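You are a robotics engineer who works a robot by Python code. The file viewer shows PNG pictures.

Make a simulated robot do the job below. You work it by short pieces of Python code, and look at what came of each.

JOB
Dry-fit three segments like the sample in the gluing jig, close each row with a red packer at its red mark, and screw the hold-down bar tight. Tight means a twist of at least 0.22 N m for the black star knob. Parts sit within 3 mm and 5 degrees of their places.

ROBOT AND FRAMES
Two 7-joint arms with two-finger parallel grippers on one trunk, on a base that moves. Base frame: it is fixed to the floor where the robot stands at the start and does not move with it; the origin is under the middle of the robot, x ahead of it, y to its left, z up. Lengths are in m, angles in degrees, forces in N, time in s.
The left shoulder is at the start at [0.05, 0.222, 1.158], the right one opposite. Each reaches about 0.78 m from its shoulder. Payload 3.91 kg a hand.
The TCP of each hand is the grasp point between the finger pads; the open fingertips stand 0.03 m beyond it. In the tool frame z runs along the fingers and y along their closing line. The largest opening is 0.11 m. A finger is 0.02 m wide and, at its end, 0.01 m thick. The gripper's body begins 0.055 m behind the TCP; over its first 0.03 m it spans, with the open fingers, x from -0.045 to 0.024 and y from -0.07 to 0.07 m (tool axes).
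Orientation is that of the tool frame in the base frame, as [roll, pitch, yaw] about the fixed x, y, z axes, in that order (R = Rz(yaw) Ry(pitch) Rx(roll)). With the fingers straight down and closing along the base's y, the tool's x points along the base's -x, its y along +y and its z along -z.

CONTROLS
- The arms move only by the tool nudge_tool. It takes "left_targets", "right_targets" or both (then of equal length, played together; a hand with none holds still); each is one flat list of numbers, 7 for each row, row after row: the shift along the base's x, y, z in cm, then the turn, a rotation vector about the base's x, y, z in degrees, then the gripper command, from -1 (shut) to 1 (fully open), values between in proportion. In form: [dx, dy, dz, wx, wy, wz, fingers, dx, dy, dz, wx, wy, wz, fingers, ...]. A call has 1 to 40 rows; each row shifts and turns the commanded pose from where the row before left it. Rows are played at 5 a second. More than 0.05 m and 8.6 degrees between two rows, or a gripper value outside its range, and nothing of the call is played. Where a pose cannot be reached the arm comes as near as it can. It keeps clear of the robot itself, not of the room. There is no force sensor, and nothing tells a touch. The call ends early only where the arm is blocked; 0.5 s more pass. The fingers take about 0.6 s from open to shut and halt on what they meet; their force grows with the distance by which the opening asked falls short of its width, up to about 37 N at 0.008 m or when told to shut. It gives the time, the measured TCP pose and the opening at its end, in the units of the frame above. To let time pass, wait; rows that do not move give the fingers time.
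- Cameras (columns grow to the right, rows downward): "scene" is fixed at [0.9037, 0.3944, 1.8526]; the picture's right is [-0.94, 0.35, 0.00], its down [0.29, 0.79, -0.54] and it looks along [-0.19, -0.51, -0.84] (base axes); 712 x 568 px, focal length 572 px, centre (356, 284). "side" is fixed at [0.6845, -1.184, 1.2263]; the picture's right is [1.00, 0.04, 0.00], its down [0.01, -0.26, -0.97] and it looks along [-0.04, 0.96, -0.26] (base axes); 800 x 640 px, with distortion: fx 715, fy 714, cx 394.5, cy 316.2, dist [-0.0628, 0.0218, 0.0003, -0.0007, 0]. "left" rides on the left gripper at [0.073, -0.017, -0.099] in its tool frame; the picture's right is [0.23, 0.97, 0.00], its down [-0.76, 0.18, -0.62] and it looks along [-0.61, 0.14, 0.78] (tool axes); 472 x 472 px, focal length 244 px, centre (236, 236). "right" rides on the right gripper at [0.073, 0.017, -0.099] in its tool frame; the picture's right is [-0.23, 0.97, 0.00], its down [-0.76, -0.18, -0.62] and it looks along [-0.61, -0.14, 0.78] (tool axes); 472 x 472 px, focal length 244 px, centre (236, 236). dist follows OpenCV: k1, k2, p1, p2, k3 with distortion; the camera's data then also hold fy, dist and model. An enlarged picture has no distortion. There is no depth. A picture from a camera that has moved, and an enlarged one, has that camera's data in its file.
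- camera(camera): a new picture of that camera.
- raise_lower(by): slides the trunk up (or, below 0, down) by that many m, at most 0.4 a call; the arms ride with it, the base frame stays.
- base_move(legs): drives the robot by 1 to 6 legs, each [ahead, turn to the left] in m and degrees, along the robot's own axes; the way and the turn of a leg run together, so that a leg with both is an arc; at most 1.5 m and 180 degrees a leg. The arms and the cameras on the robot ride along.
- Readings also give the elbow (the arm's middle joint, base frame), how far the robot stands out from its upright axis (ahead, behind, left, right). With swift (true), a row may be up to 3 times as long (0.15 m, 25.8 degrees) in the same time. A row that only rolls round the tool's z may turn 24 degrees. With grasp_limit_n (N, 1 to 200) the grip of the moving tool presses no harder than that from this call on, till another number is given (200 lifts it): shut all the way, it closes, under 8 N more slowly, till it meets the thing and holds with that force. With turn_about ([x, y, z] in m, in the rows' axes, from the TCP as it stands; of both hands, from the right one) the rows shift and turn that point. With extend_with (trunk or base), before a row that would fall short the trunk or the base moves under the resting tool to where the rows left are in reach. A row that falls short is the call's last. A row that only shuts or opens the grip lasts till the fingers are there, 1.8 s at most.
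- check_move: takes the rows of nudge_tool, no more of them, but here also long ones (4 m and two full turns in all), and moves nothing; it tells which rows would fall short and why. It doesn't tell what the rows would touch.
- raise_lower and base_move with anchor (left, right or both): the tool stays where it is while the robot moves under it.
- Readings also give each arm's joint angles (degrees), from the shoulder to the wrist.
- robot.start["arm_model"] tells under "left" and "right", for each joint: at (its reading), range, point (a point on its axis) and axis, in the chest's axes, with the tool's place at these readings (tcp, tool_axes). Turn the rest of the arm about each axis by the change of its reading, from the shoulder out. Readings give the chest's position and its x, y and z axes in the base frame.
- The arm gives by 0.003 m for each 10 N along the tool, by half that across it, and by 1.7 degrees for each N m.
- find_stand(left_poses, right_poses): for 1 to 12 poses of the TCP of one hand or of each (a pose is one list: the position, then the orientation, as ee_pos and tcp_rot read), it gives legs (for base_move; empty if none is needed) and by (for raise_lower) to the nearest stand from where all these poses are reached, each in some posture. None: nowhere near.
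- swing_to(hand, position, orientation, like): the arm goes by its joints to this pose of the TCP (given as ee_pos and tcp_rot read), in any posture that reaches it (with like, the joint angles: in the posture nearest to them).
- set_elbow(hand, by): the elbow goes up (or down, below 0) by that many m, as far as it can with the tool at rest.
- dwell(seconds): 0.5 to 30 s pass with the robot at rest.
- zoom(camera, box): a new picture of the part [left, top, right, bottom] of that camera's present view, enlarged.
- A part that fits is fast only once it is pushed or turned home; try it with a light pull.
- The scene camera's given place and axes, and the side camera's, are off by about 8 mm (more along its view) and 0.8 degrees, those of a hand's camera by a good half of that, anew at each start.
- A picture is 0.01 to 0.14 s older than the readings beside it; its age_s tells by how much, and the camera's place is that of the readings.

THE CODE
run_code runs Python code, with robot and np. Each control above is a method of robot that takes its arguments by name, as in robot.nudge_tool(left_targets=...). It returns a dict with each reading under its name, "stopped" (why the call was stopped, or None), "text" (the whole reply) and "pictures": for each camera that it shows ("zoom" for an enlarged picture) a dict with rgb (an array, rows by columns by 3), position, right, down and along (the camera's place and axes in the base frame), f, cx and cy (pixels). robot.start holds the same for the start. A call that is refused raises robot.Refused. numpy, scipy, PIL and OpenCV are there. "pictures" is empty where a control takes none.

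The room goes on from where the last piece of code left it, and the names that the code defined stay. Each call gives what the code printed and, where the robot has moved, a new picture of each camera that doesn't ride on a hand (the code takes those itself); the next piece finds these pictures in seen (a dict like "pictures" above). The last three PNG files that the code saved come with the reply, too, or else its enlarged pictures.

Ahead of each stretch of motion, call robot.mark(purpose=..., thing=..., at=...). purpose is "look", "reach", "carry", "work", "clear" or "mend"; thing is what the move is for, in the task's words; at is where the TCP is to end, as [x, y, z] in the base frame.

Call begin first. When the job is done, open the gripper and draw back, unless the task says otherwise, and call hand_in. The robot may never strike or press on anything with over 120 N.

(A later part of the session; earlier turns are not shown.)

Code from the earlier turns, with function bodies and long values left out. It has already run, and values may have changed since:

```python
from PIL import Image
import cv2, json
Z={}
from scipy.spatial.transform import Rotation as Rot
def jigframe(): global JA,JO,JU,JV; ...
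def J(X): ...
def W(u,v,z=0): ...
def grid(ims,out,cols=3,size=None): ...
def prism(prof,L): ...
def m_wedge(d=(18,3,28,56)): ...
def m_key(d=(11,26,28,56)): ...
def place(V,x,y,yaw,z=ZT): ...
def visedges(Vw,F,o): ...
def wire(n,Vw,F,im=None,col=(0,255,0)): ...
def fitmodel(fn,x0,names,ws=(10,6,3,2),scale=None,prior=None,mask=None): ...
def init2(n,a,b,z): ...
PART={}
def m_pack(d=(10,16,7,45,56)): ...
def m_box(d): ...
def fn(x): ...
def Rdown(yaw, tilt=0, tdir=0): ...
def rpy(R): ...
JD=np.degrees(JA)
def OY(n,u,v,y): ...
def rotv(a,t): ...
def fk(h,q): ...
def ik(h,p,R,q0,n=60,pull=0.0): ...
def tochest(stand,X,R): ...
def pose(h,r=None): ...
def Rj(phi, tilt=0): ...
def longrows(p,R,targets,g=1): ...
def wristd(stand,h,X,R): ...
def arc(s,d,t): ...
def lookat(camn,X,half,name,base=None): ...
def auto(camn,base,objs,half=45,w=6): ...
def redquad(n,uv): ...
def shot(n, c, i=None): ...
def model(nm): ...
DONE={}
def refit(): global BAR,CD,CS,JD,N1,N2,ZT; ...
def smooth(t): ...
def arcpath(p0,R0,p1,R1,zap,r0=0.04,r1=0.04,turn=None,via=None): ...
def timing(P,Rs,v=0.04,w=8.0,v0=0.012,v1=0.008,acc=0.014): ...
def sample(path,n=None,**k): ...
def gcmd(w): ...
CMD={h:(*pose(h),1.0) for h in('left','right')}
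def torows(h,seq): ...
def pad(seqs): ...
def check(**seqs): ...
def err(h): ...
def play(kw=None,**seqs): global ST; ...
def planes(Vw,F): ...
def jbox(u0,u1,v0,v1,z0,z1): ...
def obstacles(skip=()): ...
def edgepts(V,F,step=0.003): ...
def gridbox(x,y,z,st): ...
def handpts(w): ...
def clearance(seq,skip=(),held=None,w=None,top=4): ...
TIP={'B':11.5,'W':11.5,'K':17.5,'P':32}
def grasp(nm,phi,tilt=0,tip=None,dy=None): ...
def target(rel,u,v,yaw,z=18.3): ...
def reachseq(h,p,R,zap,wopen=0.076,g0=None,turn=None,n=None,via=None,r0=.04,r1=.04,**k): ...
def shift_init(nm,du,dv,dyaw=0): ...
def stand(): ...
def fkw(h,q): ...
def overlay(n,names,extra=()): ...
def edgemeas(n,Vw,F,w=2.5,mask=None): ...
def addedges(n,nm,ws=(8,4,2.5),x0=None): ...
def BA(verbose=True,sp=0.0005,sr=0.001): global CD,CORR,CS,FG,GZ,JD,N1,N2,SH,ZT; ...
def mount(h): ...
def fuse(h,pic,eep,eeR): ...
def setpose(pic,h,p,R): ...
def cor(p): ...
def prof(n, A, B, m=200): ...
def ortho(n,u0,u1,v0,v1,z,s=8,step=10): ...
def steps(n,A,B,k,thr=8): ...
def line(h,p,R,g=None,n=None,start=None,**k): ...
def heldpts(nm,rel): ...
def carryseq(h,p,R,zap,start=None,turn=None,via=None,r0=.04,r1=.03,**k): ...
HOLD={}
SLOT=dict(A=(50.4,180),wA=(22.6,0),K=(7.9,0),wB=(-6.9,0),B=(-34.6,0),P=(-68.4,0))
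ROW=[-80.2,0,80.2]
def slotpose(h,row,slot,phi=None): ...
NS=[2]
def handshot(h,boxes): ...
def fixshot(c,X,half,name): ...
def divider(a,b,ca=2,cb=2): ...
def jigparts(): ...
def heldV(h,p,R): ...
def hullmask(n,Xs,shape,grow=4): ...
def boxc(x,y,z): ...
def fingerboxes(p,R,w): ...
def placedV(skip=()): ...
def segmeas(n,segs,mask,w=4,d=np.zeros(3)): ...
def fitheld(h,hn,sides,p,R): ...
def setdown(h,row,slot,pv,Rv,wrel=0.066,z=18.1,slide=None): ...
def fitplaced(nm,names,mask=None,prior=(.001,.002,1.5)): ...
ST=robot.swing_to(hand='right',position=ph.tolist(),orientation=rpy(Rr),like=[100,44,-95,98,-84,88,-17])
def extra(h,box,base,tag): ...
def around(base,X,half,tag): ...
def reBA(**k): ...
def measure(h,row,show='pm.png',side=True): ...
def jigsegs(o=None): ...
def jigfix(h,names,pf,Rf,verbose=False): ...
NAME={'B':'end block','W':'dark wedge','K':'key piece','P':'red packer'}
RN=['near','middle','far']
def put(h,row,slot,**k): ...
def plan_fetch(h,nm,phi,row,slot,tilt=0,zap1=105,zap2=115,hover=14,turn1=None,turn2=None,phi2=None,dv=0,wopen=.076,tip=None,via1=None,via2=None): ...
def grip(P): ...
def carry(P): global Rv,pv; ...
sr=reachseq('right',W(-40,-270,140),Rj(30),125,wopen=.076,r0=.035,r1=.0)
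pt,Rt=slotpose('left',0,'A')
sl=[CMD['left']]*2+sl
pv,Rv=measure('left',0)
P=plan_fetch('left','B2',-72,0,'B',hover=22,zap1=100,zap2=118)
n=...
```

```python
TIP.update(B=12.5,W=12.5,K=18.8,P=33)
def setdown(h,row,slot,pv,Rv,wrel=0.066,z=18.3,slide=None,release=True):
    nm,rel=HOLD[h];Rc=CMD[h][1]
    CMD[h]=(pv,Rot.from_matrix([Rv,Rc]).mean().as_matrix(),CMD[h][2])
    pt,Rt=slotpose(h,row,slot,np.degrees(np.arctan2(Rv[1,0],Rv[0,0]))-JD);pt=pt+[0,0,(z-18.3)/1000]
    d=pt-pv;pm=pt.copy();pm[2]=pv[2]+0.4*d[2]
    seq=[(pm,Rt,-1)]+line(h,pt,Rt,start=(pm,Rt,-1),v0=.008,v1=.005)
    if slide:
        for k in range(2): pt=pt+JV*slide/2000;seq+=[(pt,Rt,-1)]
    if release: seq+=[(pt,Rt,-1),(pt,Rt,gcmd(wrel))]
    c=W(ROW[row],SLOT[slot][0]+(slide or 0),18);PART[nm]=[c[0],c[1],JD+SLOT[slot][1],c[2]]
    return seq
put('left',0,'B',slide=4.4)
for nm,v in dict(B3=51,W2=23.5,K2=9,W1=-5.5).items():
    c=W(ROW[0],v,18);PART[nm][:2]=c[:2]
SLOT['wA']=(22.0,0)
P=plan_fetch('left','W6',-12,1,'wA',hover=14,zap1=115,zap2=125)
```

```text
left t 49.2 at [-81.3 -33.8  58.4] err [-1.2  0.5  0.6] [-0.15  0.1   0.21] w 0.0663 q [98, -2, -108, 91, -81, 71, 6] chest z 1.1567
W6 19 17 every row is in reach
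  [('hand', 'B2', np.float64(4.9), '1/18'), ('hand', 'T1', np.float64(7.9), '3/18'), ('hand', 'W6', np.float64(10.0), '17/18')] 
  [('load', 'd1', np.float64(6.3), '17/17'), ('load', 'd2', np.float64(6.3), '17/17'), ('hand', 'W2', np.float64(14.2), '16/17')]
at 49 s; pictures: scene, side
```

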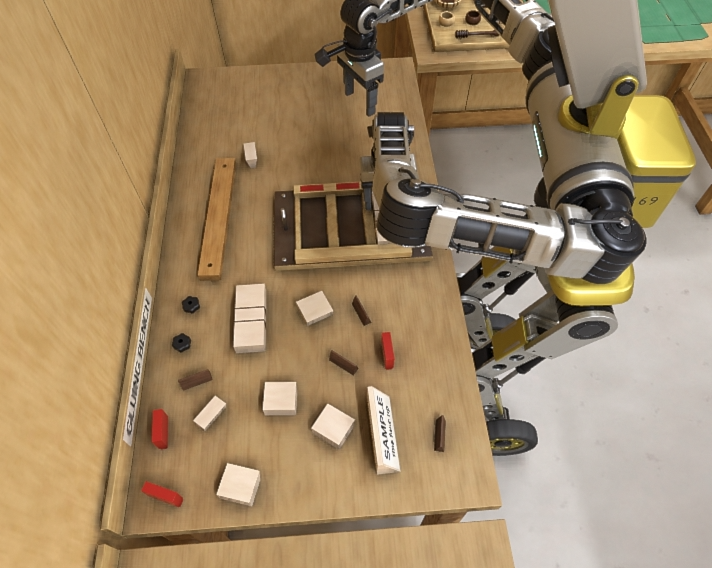

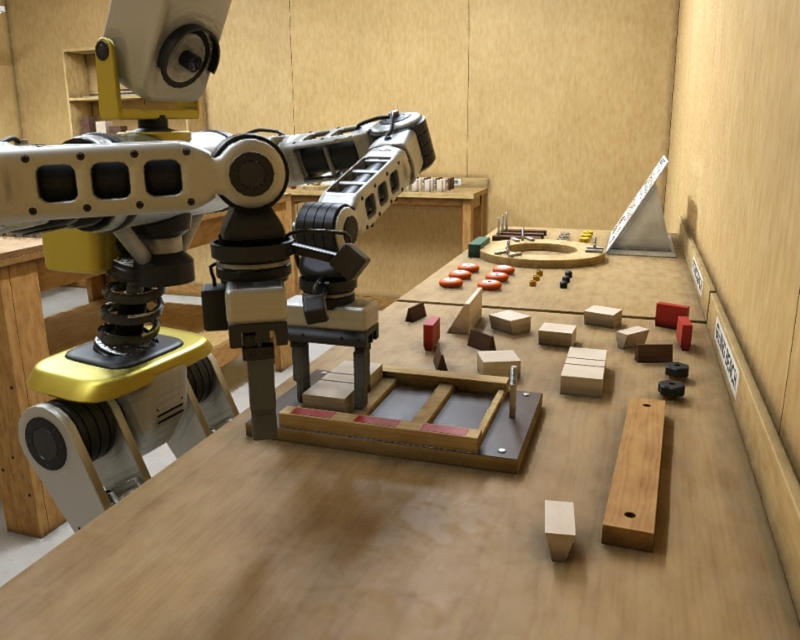

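```python
_cl=clearance
def dense(seq,k=3):
    out=[seq[0]]
    for (p0,R0,g0),(p1,R1,g1) in zip(seq[:-1],seq[1:]):
        w=Rot.from_matrix(R1@R0.T).as_rotvec()
        out+=[(p0+(p1-p0)*t,Rot.from_rotvec(w*t).as_matrix()@R0,g0+(g1-g0)*t) for t in np.arange(1,k+1)/k]
    return out
def clearance(seq,**k): return [(a,b,float(c),d) for a,b,c,d in _cl(dense(seq),**k)]
P=plan_fetch('left','W6',-12,1,'wA',hover=14,zap1=128,zap2=125,via1=[W(-70,150,128)])
if P['ok']>3:
    grip(P)
    n=fixshot('scene',W(-80,5,30),45,'sc');Image.fromarray(Z[n]['rgb']).save('p2.png');Z['row0']=Z[n]
    carry(P)
```

```text
W6 20 17 every row is in reach
  [('hand', 'B2', 4.9, '1/55'), ('hand', 'W6', 10.0, '51/55'), ('hand', 'T1', 13.6, '6/55')] 
  [('load', 'd1', 6.3, '49/49'), ('load', 'd2', 6.3, '49/49'), ('hand', 'W2', 14.2, '46/49')]
left t 54.7 at [-127.2  476.6   41.6] err [-2.3  0.3 -0.9] [-0.02 -0.1  -0.21] w 0.0556 q [115, 105, -125, 125, -102, 84, 16] chest z 1.1591
left t 58.6 at [-0.5 21.8 73.7] err [-0.5 -0.2 -1.1] [ 0.    0.3  -0.09] w 0.0555 q [98, 8, -106, 85, -81, 76, -10] chest z 1.1563
jig edges [(3, 42, 0.0), (6, 41, -0.0)]
fused [-0.3 22.1 73.9] vision [ 0.3 21.7 73.8] cmd [ 0.  22.  74.8]
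in hand [ 1.6 -0.2 -1.3] 0.3 0.26 371
part at [ 0.4 20.  32.6] yaw -0.22 lean [0.21 0.36]
at 59 s; pictures: scene, side, p2.png, pm.png
```

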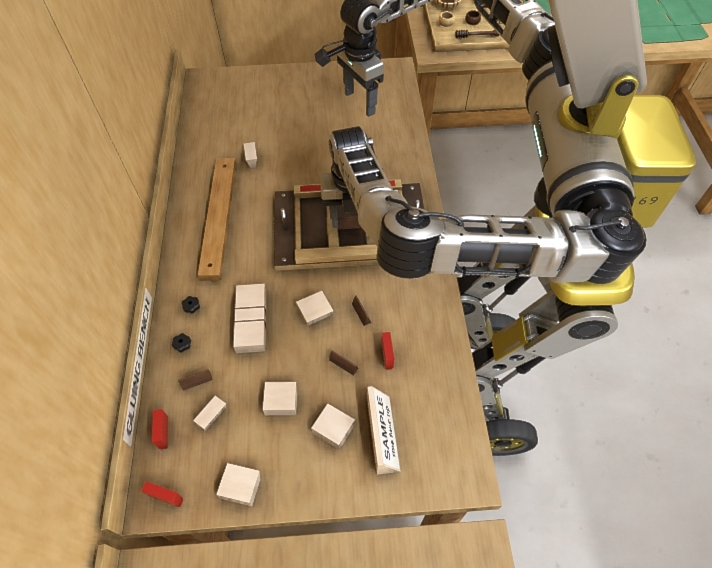

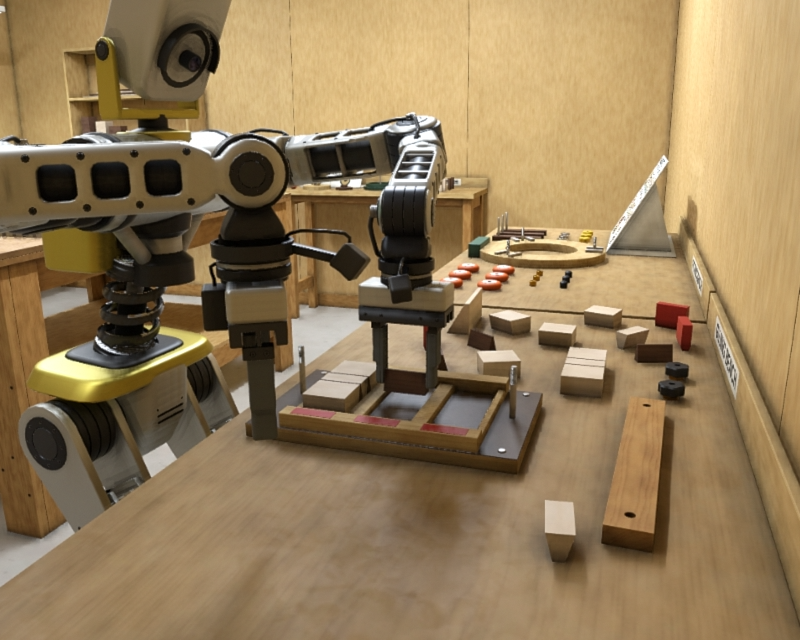

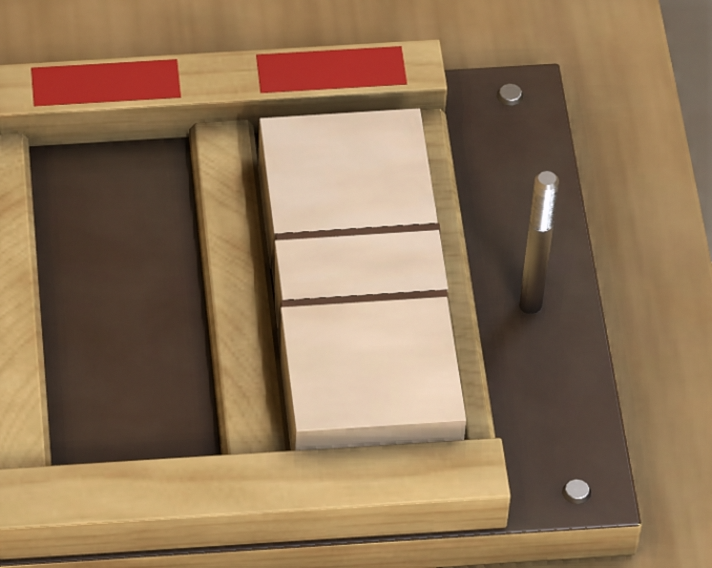

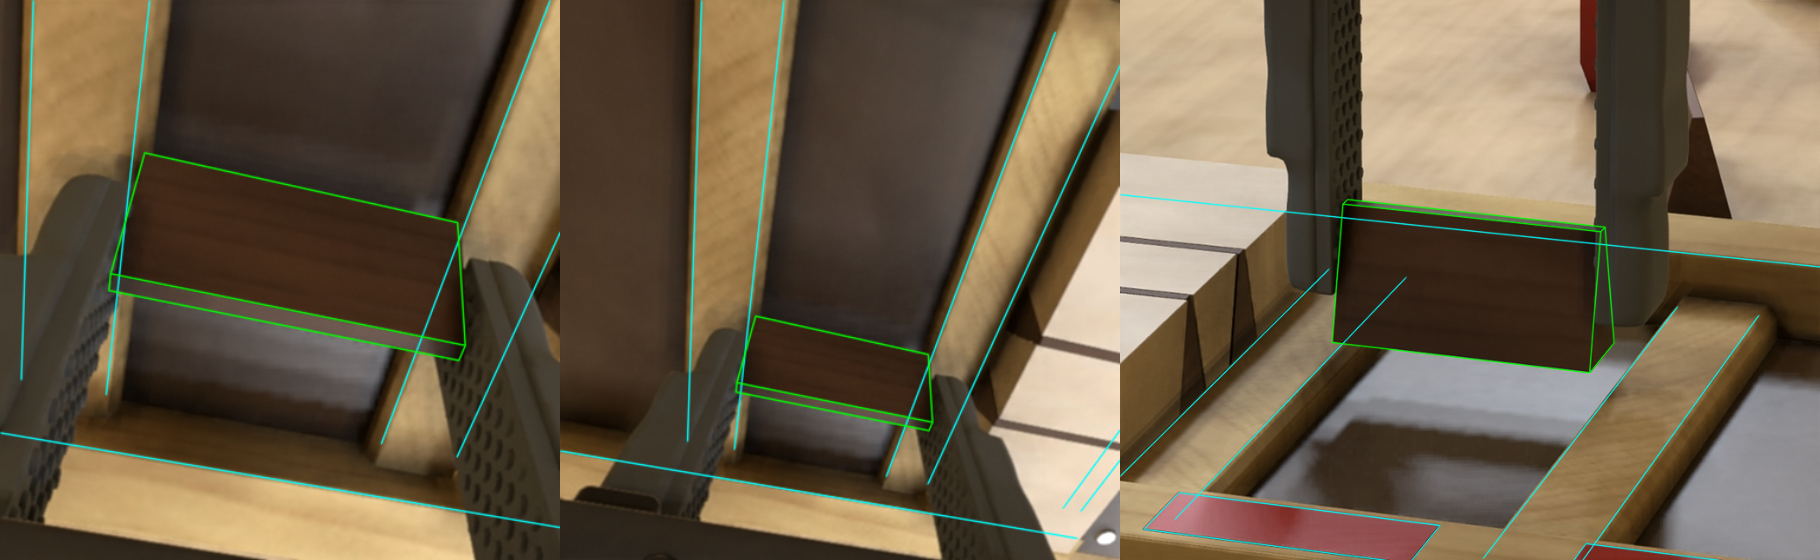

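```python
def rowcheck(n,row):
    out=[]
    for du in(-20,20): out.append([s for s in steps(n,(ROW[row]+du,-66,46),(ROW[row]+du,84,46),1,25)])
    print('row',row,'v edges',out)
    print('   u edges',[steps(n,(ROW[row]-36,v,46),(ROW[row]+36,v,46),0,15) for v in(-35,9,50)])
rowcheck('row0',0)
put('left',1,'wA')
SLOT['wB']=(-8.6,0)
P=plan_fetch('left','W3',-159,1,'wB',hover=14,zap1=105,zap2=112)
if P['ok']>3:
    grip(P)
    n=fixshot('scene',W(0,15,30),34,'sc');fitplaced('W6',[n]);Image.fromarray(overlay(n,['W6'])).save('p2.png')
    carry(P)
```

```text
row 0 v edges [[(-60.0, 46), (-8.1, -46), (-4.7, 46), (21.2, -46), (24.6, 45)], [(-59.6, 52), (-7.7, -43), (-4.3, 44), (21.2, -42), (24.6, 42)]]
   u edges [[(-108.3, 57), (-52.1, -89)], [(-108.4, 56), (-52.3, -84), (-47.6, 15)], [(-107.7, 67), (-51.6, -83), (-49.6, -32)]]
left t 59.9 at [-0.5 25.5 59.4] err [-0.3  2.  -0. ] [0.1  0.   0.51] w 0.0663 q [96, 8, -108, 85, -82, 74, -9] chest z 1.1563
W3 14 13 every row is in reach
  [('hand', 'W6', 4.7, '1/37'), ('hand', 'K2', 8.5, '2/37'), ('hand', 'B3', 8.5, '2/37')] 
  [('load', 'd1', 6.3, '37/37'), ('load', 'd2', 6.3, '37/37'), ('hand', 'W1', 14.2, '34/37')]
left t 64.4 at [ -8.9 218.9  42.9] err [-2.1  0.6  0.4] [-0.13  0.06  0.29] w 0.0551 q [95, 44, -110, 109, -92, 73, -89] chest z 1.1604
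W6 u,v [ 0.8 23.2] yaw 0.4 0.24 102
left t 67.4 at [ 0.  -8.5 76.3] err [0.  0.1 1.5] [-0.1   0.1   0.41] w 0.0551 q [98, 2, -107, 79, -79, 76, -10] chest z 1.1576
jig edges [(2, 4, -1.9), (3, 35, -0.2), (11, 6, 0.3), (12, 7, 0.2), (13, 24, 0.2), (14, 4, -0.2), (17, 4, -0.0)]
fused [ 0.6 -7.8 75.6] vision [ 0.2 -7.4 74.5] cmd [ 0.  -8.6 74.8]
in hand [ 0.2 -0.1 -1.4] 0.06 0.24 374
part at [ 0.3 -7.7 33.4] yaw 180.32 lean [0.11 0.2 ]
at 67 s; pictures: scene, side, p2.png, pm.png
```

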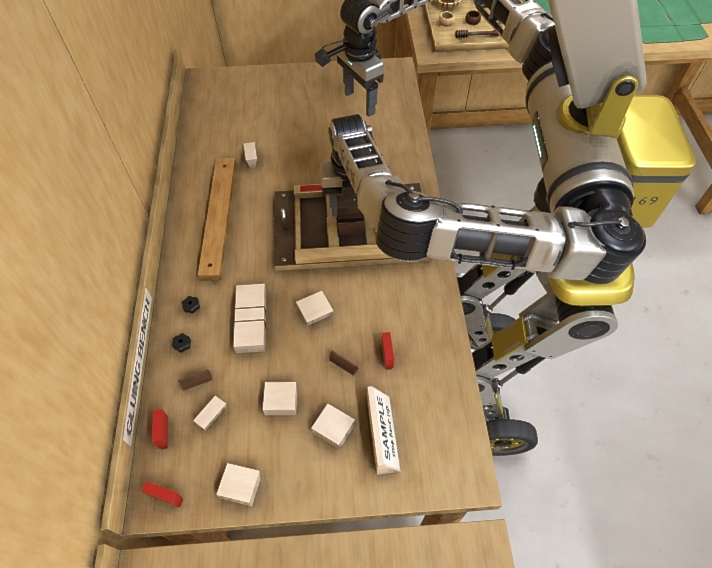

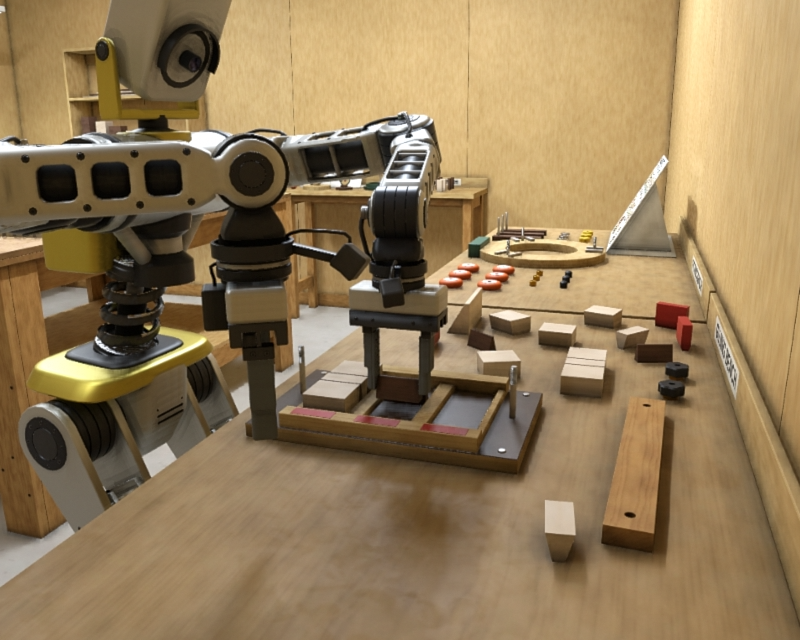

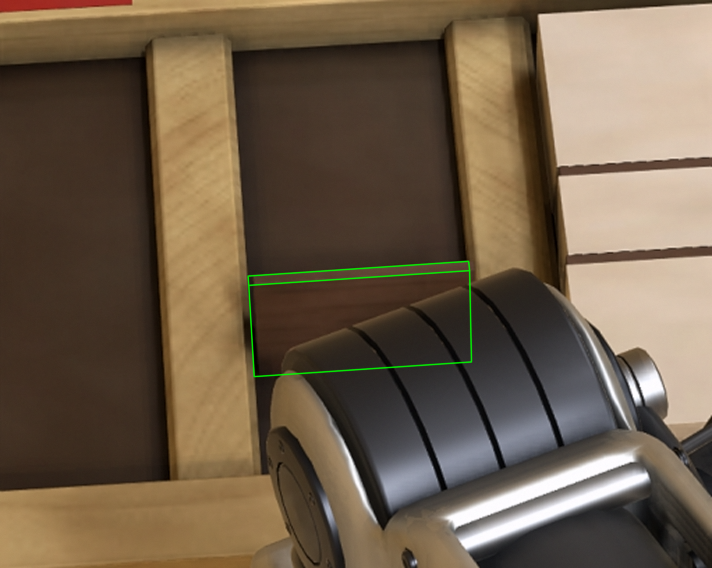

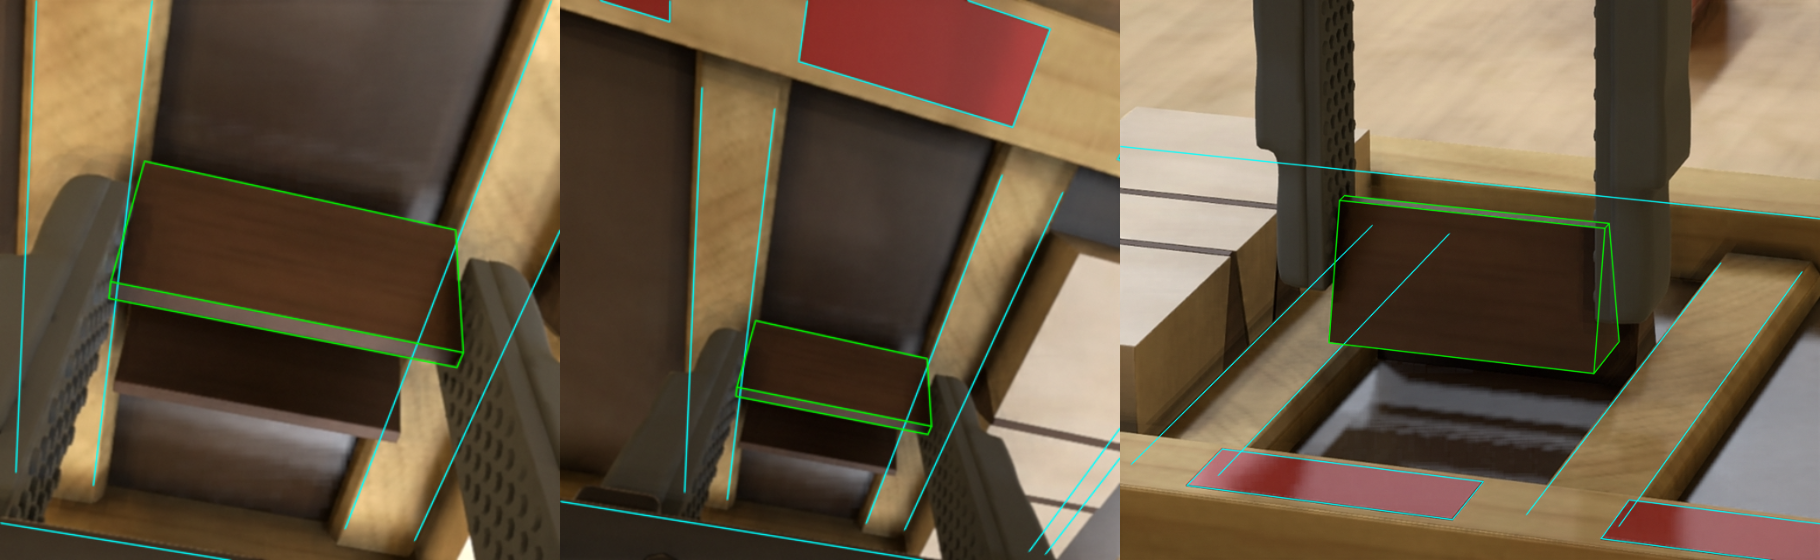

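```python
for nm,v in dict(B3=50.6,W2=22.9,K2=8.3,W1=-6.2,B2=-33.8).items():
    c=W(ROW[0],v,18);PART[nm][:2]=c[:2]
SLOT['wB']=(-7.9,0)
put('left',1,'wB')
SLOT['A']=(50.0,180)
P=plan_fetch('left','B5',-126,1,'A',hover=24,dv=-1.5,zap1=112,zap2=125)
if P['ok']>3:
    grip(P)
    n=fixshot('scene',W(0,10,30),34,'sc');fitplaced('W6',[n]);fitplaced('W3',[n]);Image.fromarray(overlay(n,['W6','W3'])).save('p2.png')
    carry(P)
```

```text
left t 68.7 at [-1.3 -8.3 59.1] err [-1.2 -0.5 -0.2] [-0.16 -0.    0.31] w 0.0661 q [96, 2, -108, 79, -80, 74, -10] chest z 1.1576
B5 18 15 every row is in reach
  [('hand', 'W3', 4.9, '1/49'), ('hand', 'W1', 9.1, '1/49'), ('hand', 'B2', 9.1, '1/49')] 
  [('load', 'W6', 3.9, '43/43'), ('load', 'f+', 6.3, '43/43'), ('hand', 'B3', 14.2, '42/43')]
left t 73.9 at [ 61.3 449.5  41.4] err [-1.  -2.1 -1.1] [ 0.22 -0.04 -0.19] w 0.0555 q [97, 65, -113, 85, -86, 74, -102] chest z 1.1592
W6 u,v [-0.3 23.1] yaw 0.4 0.51 140
W3 u,v [ -0.6 -10. ] yaw 0.3 0.26 104
left t 77.4 at [-2.8 50.6 83.7] err [-2.8  0.1 -1.1] [ 0.4  -0.   -0.09] w 0.0555 q [100, 13, -108, 91, -80, 75, -10] chest z 1.1584
jig edges [(3, 45, -0.0), (6, 11, -0.1)]
fused [-2.7 50.6 83.5] vision [-2.1 51.  83.8] cmd [-0.  50.5 84.8]
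in hand [ 2.4  0.7 -0.3] 5.27 0.28 270
part at [-2.8 46.8 41.6] yaw 179.95 lean [0.02 5.  ]
at 77 s; pictures: scene, side, p2.png, pm.png
```

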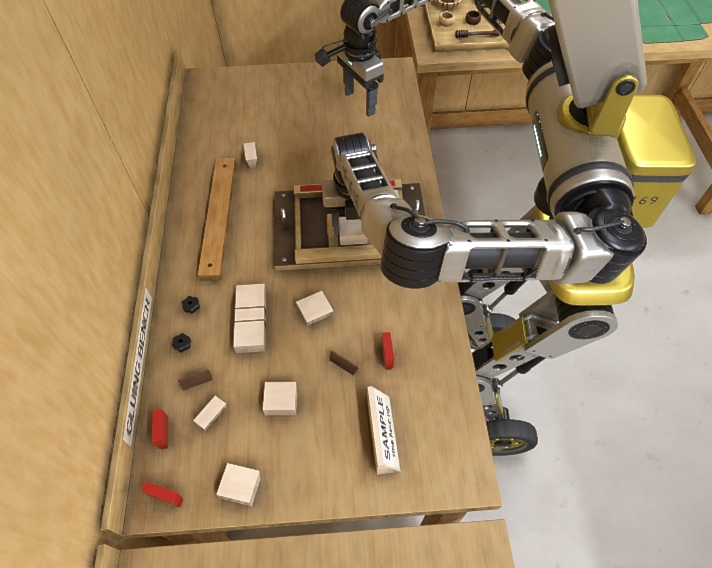

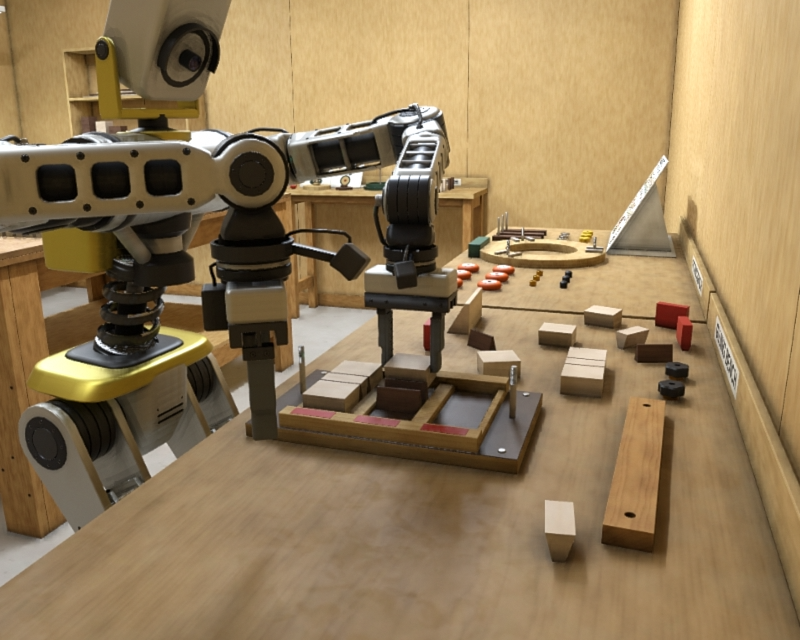

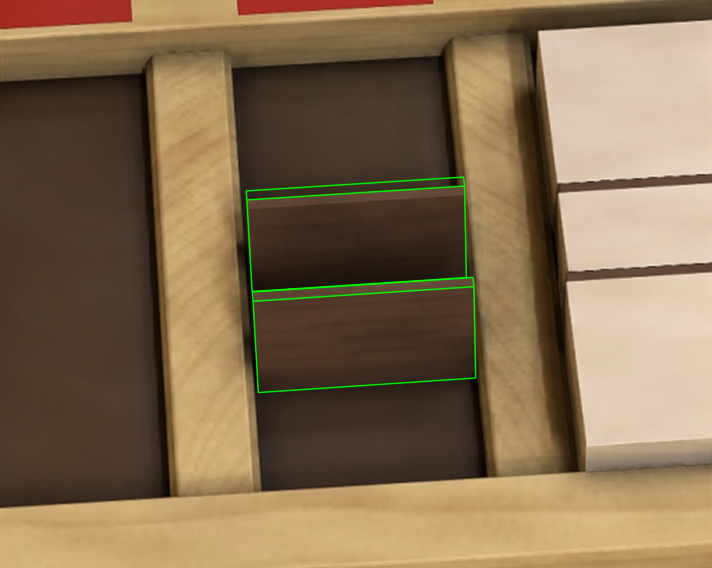

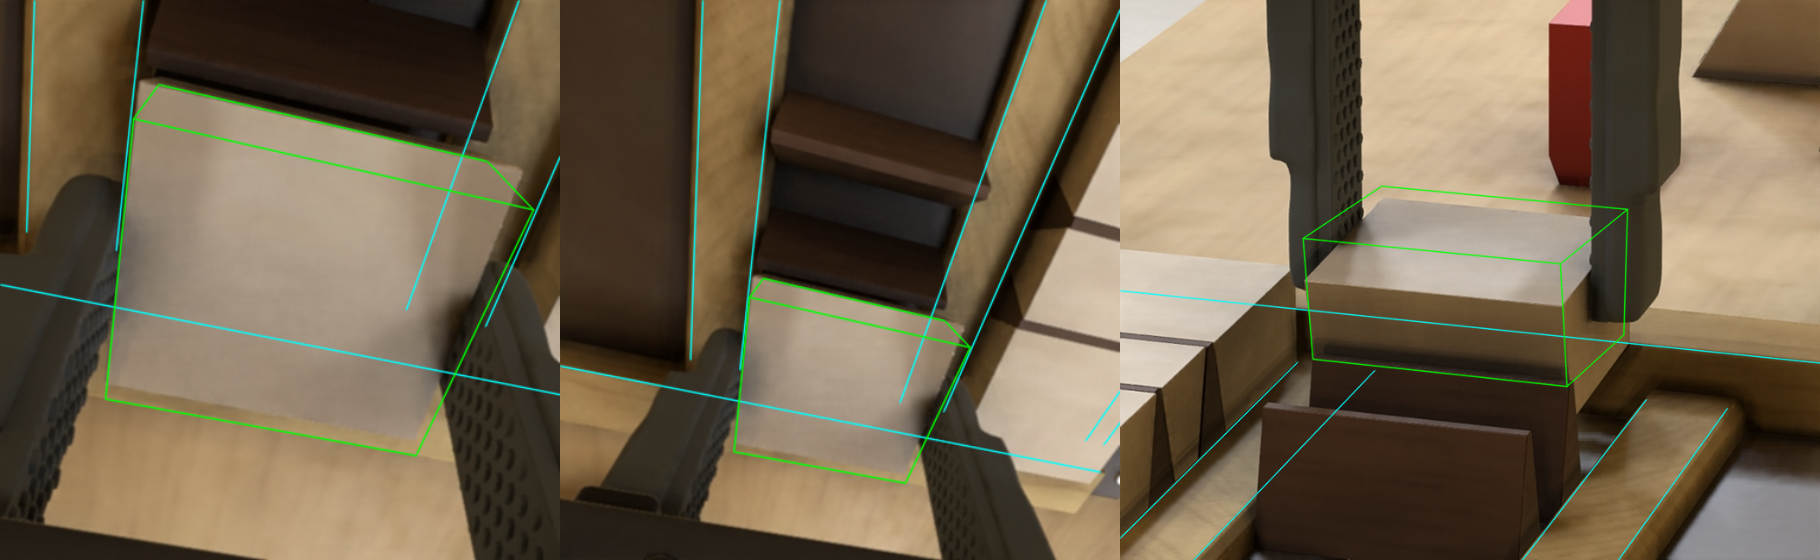

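```python
hn='Lh%d_0'%NS[0];rel0=P['rel']
best=[]
for dz in(3,5,7,9):
    for dx in(-1,2,5):
        for a in(-5,0,5):
            HOLD['left']=('B5',(rel0[0]+np.array([dx,0,dz])/1000,rotv([0,1,0],np.radians(a))@rel0[1]))
            V,F=heldV('left',pv,Rv);sc=0
            for n in(hn,'sd'): sc+=len(edgemeas(n,V,F,w=5))
            best.append((sc,dz,dx,a))
best.sort(reverse=True);print(best[:5]);_,dz,dx,a=best[0]
HOLD['left']=('B5',(rel0[0]+np.array([dx,0,dz])/1000,rotv([0,1,0],np.radians(a))@rel0[1]))
for k in range(2): HOLD['left']=('B5',fitheld('left',hn,['sd'],pv,Rv))
rel=HOLD['left'][1];Rp=Rv@rel[1];print((rel[0]-rel0[0])*1000,'part at',J(pv+Rv@rel[0]),np.degrees([Rp[:,2]@JU,Rp[:,2]@JV]))
grid([cv2.resize(wire(hn,*heldV('left',pv,Rv)),(640,640)),wire('sd',*heldV('left',pv,Rv))],'p3.png',2)
n=fixshot('scene',W(20,430,20),70,'sc2')
grid([overlay(n,['W4','P1','B4'],[jbox(-49,-3,394,532,0,57)]),Z['a3']['rgb']],'p4.png',2)
```

```text
[(22, 5, 2, 0), (18, 5, -1, 0), (18, 5, -1, -5), (16, 7, -1, 0), (14, 9, -1, 0)]
in hand [-1.1 -0.1  0.1] -1.9 0.47 417
in hand [-0. -0.  0.] -0.0 0.46 417
[ 0.936  -0.0996  5.0624] part at [-2.  48.3 36.3] [ 0.0172 -2.1603]
at 77 s; pictures: p3.png, p4.png
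```

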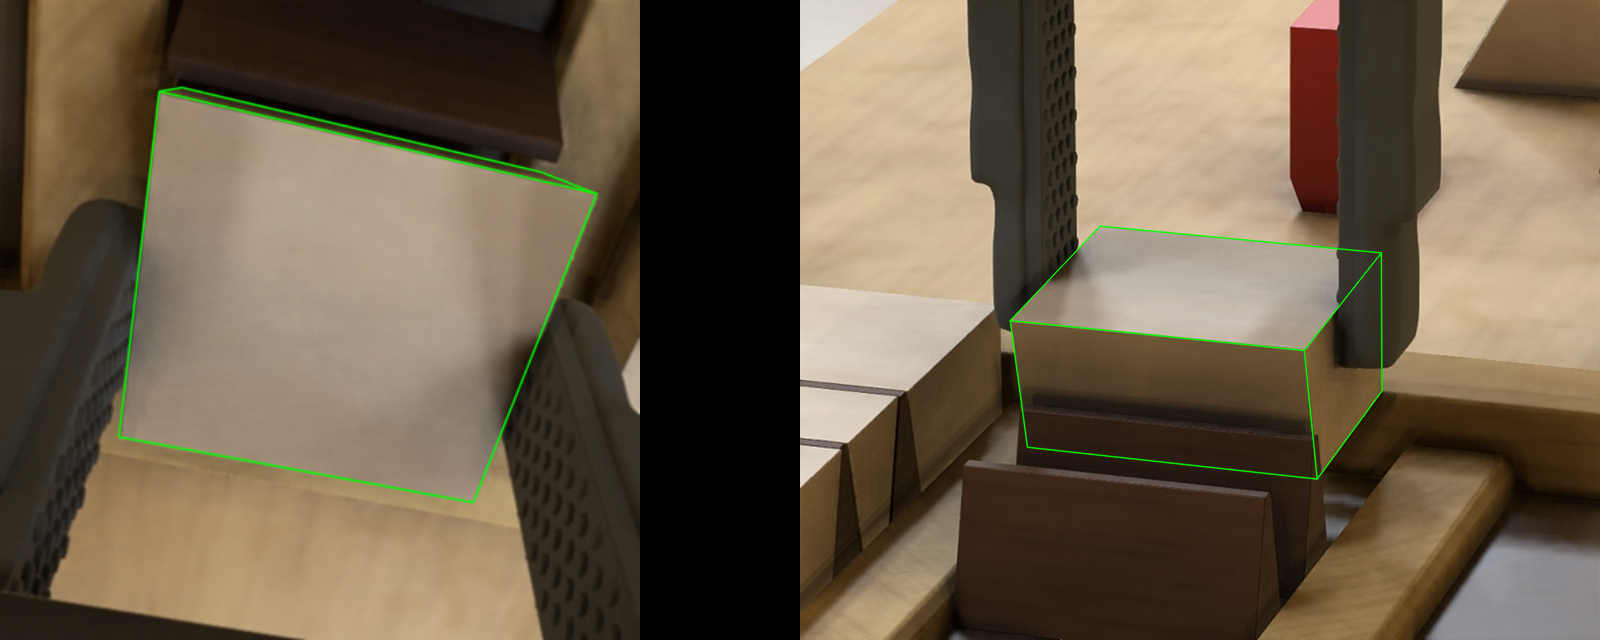

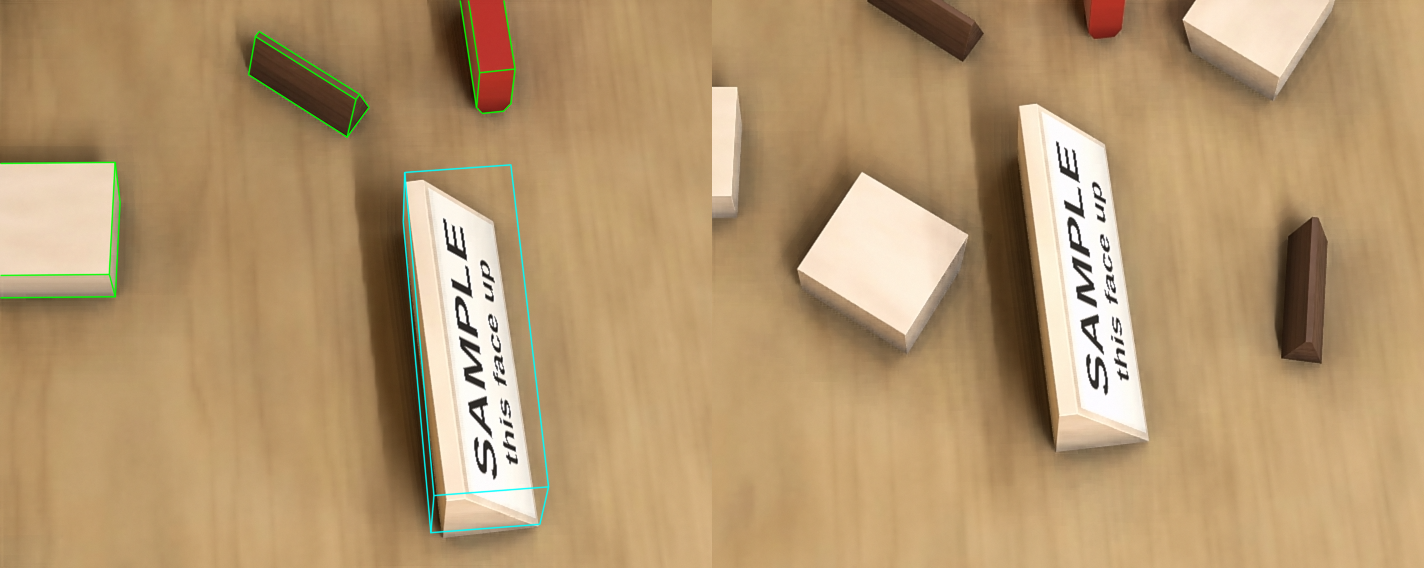

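```python
c=W(-0.6,-7.5,18);PART['W3'][:2]=c[:2]
ROW[1]=-0.4
put('left',1,'A',z=18.4);ROW[1]=0
names,pf,Rf=handshot('left',[[130,90,330,290]]);sd=fixshot('side',W(0,35,30),45,'sd')
grid([cv2.resize(Z[names[1]]['rgb'],(640,640)),overlay(sd,['B5'])],'p3.png',2)
```

```text
left t 78.9 at [-0.6 53.3 66.6] err [-0.1 -1.2  0.8] [-0.   -0.1  -0.09] w 0.0664 q [98, 15, -108, 92, -82, 72, -10] chest z 1.1583
at 79 s; pictures: scene, side, p3.png
```

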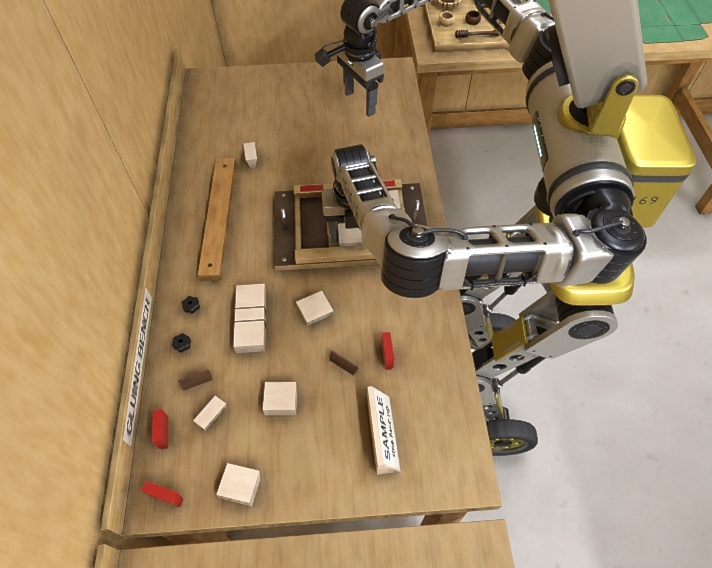

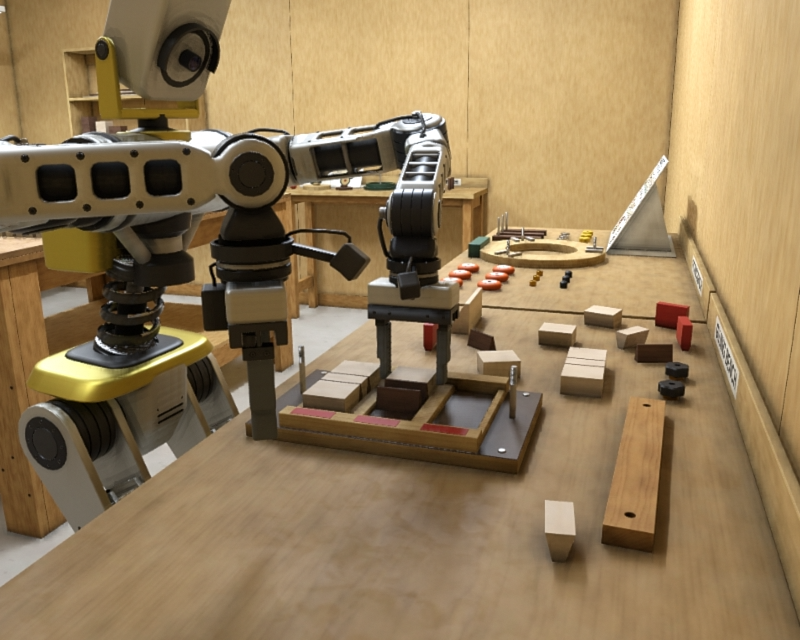

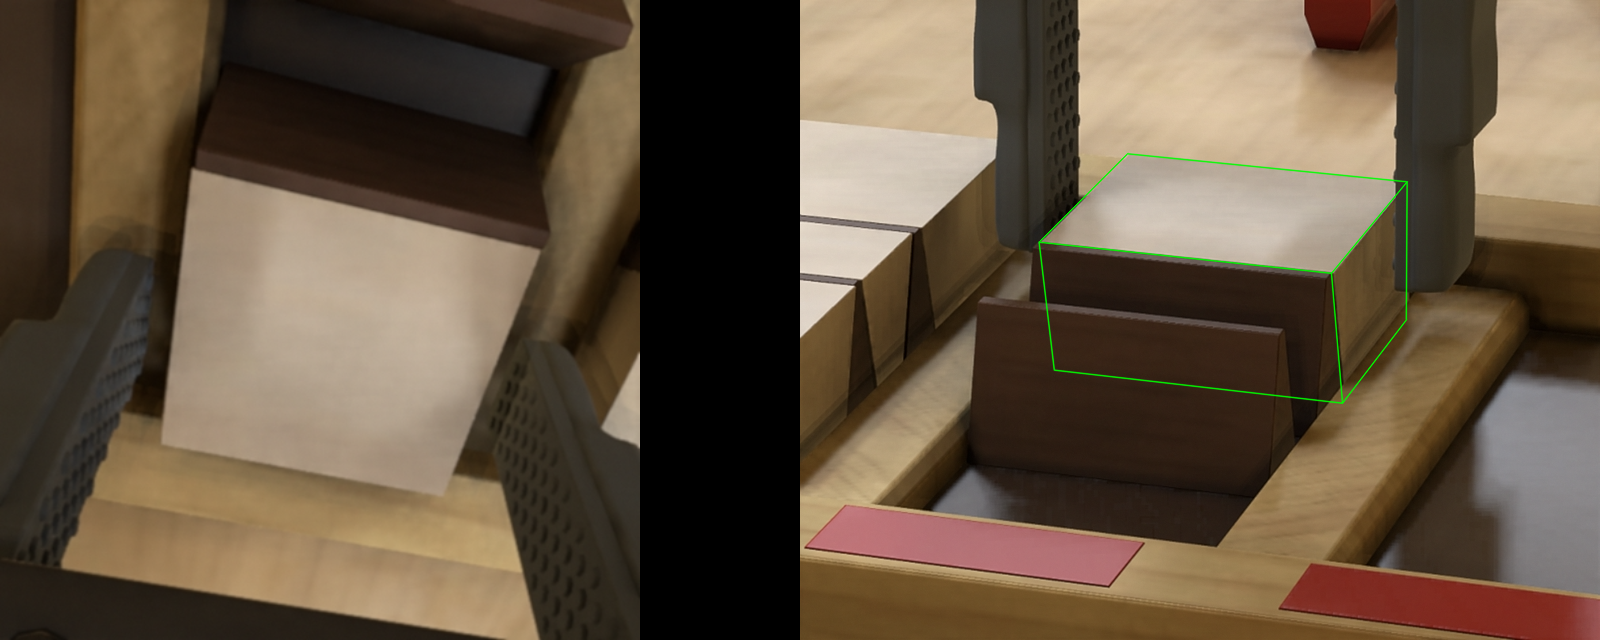

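```python
def grip(P,force=24):
    h=P['h'];nm=P['nm'];robot.mark(purpose='reach',thing='%s for the %s row'%(NAME[nm[0]],RN[P['row']]),at=P['s1'][-1][0].tolist())
    play(dict(grasp_limit_n=force),**{h:P['s1']+[P['s1'][-1]]});DONE[nm]=1;HOLD[h]=(nm,P['rel']);assert 0.052<ST[h+'_gripper_width']<0.058
SLOT['wA']=(22.0,0)
P=plan_fetch('left','W4',-128,2,'wA',hover=14,zap1=105,zap2=112)
if P['ok']>3:
    grip(P)
    n=fixshot('scene',W(0,15,30),40,'sc');Image.fromarray(Z[n]['rgb']).save('p2.png');rowcheck(n,1)
    carry(P)
```

```text
W4 12 12 every row is in reach
  [('hand', 'B5', 8.0, '1/31'), ('hand', 'B3', 8.9, '1/31'), ('hand', 'W4', 10.0, '26/31')] 
  [('load', 'd2', 6.3, '34/34'), ('load', 'd3', 6.3, '34/34'), ('hand', 'T2', 11.8, '31/34')]
left t 82.7 at [ 35.7 326.2  44.6] err [ 0.1 -0.3  2.1] [0.06 0.08 0.16] w 0.0548 q [98, 56, -114, 100, -88, 73, -80] chest z 1.1575
row 1 v edges [[(23.8, 43)], [(23.8, 46)]]
   u edges [[(-29.1, -47), (-27.0, -36), (-25.0, 19), (29.0, 57), (30.8, 22)], [(-29.1, -38), (27.9, -20), (30.9, 58)], [(-29.5, -16), (-28.1, 98), (28.2, -124), (35.5, 16)]]
left t 85.5 at [78.7 20.6 74.6] err [-1.5 -1.4 -0.2] [0.2  0.1  0.01] w 0.0548 q [96, 1, -107, 61, -76, 78, -28] chest z 1.1569
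jig edges [(3, 26, 0.0), (4, 30, 0.3), (5, 37, -0.2), (6, 41, -0.0)]
fused [78.9 20.1 75.3] vision [79.8 20.1 75.4] cmd [80.2 22.  74.8]
in hand [0.4 0.  0.6] -0.45 0.48 384
part at [79.7 19.8 32.3] yaw 179.95 lean [ 0.14 -0.63]
at 85 s; pictures: scene, side, p2.png, pm.png
```

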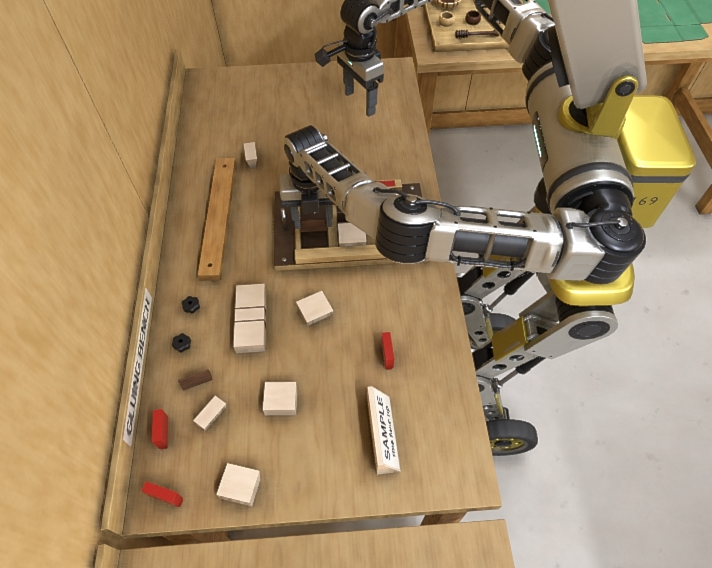

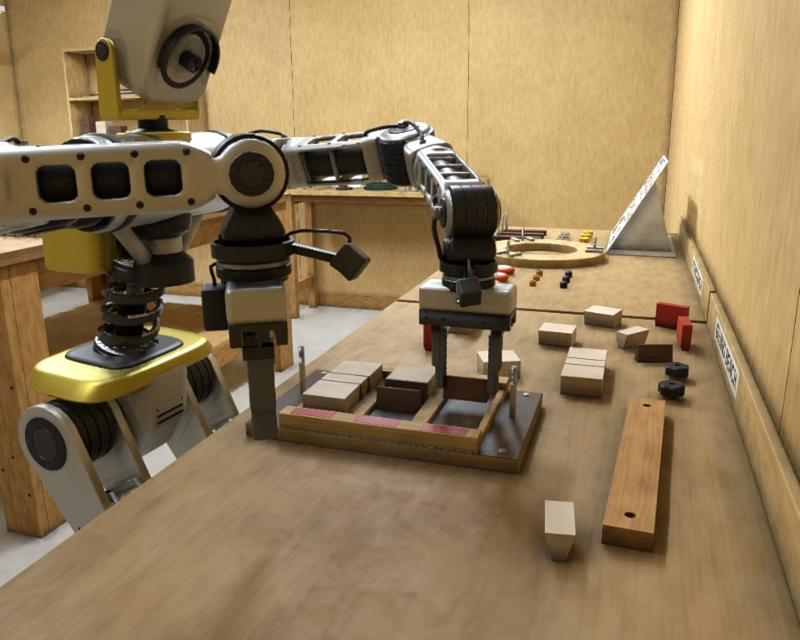

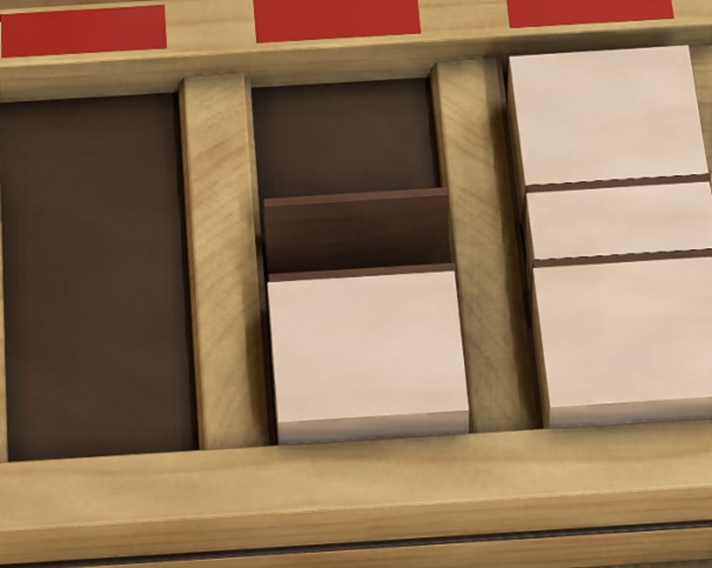

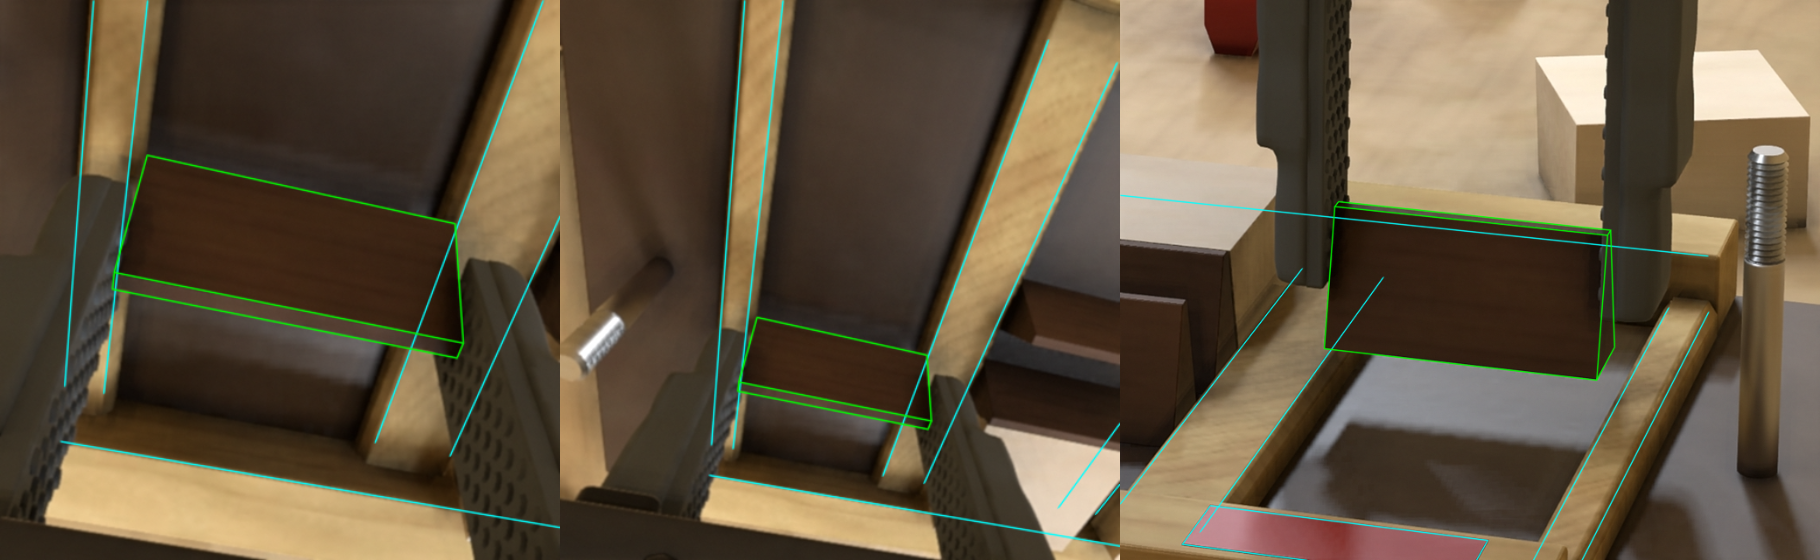

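```python
for nm,v in dict(B5=49.8,W6=22.2,W3=-7.5).items():
    c=W(ROW[1],v,18);PART[nm][:2]=c[:2]
SLOT['wA']=(21.4,0)
put('left',2,'wA')
SLOT['A']=(50.0,180)
P=plan_fetch('left','B4',-94,2,'A',hover=24,dv=-1.5,zap1=125,zap2=125)
if P['ok']>3:
    grip(P)
    n=fixshot('scene',W(80,15,30),34,'sc');fitplaced('W4',[n]);Image.fromarray(overlay(n,['W4'])).save('p2.png')
    carry(P)
```

```text
left t 86.5 at [79.2 23.6 62.2] err [-1.   1.5  0.9] [-0.15 -0.2   0.01] w 0.066 q [94, 2, -108, 62, -77, 76, -28] chest z 1.1569
B4 16 14 every row is in reach
  [('hand', 'W4', 5.0, '1/43'), ('hand', 'T2', 6.5, '2/43'), ('hand', 'W6', 9.2, '1/43')] 
  [('load', 'W4', 5.9, '40/40'), ('load', 'f+', 6.3, '40/40'), ('hand', 'B5', 14.2, '39/40')]
left t 91.2 at [153.8 396.2  44. ] err [0.  2.7 1.5] [-0.32 -0.28  0.07] w 0.0547 q [92, 43, -110, 58, -79, 76, -75] chest z 1.1591
W4 u,v [80.5 22.5] yaw 0.1 0.33 141
left t 94.4 at [82.6 50.5 85.5] err [ 2.4 -0.   0.7] [-0.1  -0.2   0.01] w 0.0547 q [97, 8, -108, 67, -77, 78, -28] chest z 1.1577
jig edges [(3, 13, -0.3), (4, 22, 0.6), (5, 40, -0.5)]
fused [83.2 51.5 84.5] vision [84.  51.6 85.1] cmd [80.2 50.5 84.8]
in hand [1.1 0.2 1.3] -0.23 0.25 344
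part at [84.  48.3 41.3] yaw 180.01 lean [-0.18 -0.05]
at 94 s; pictures: scene, side, p2.png, pm.png
```

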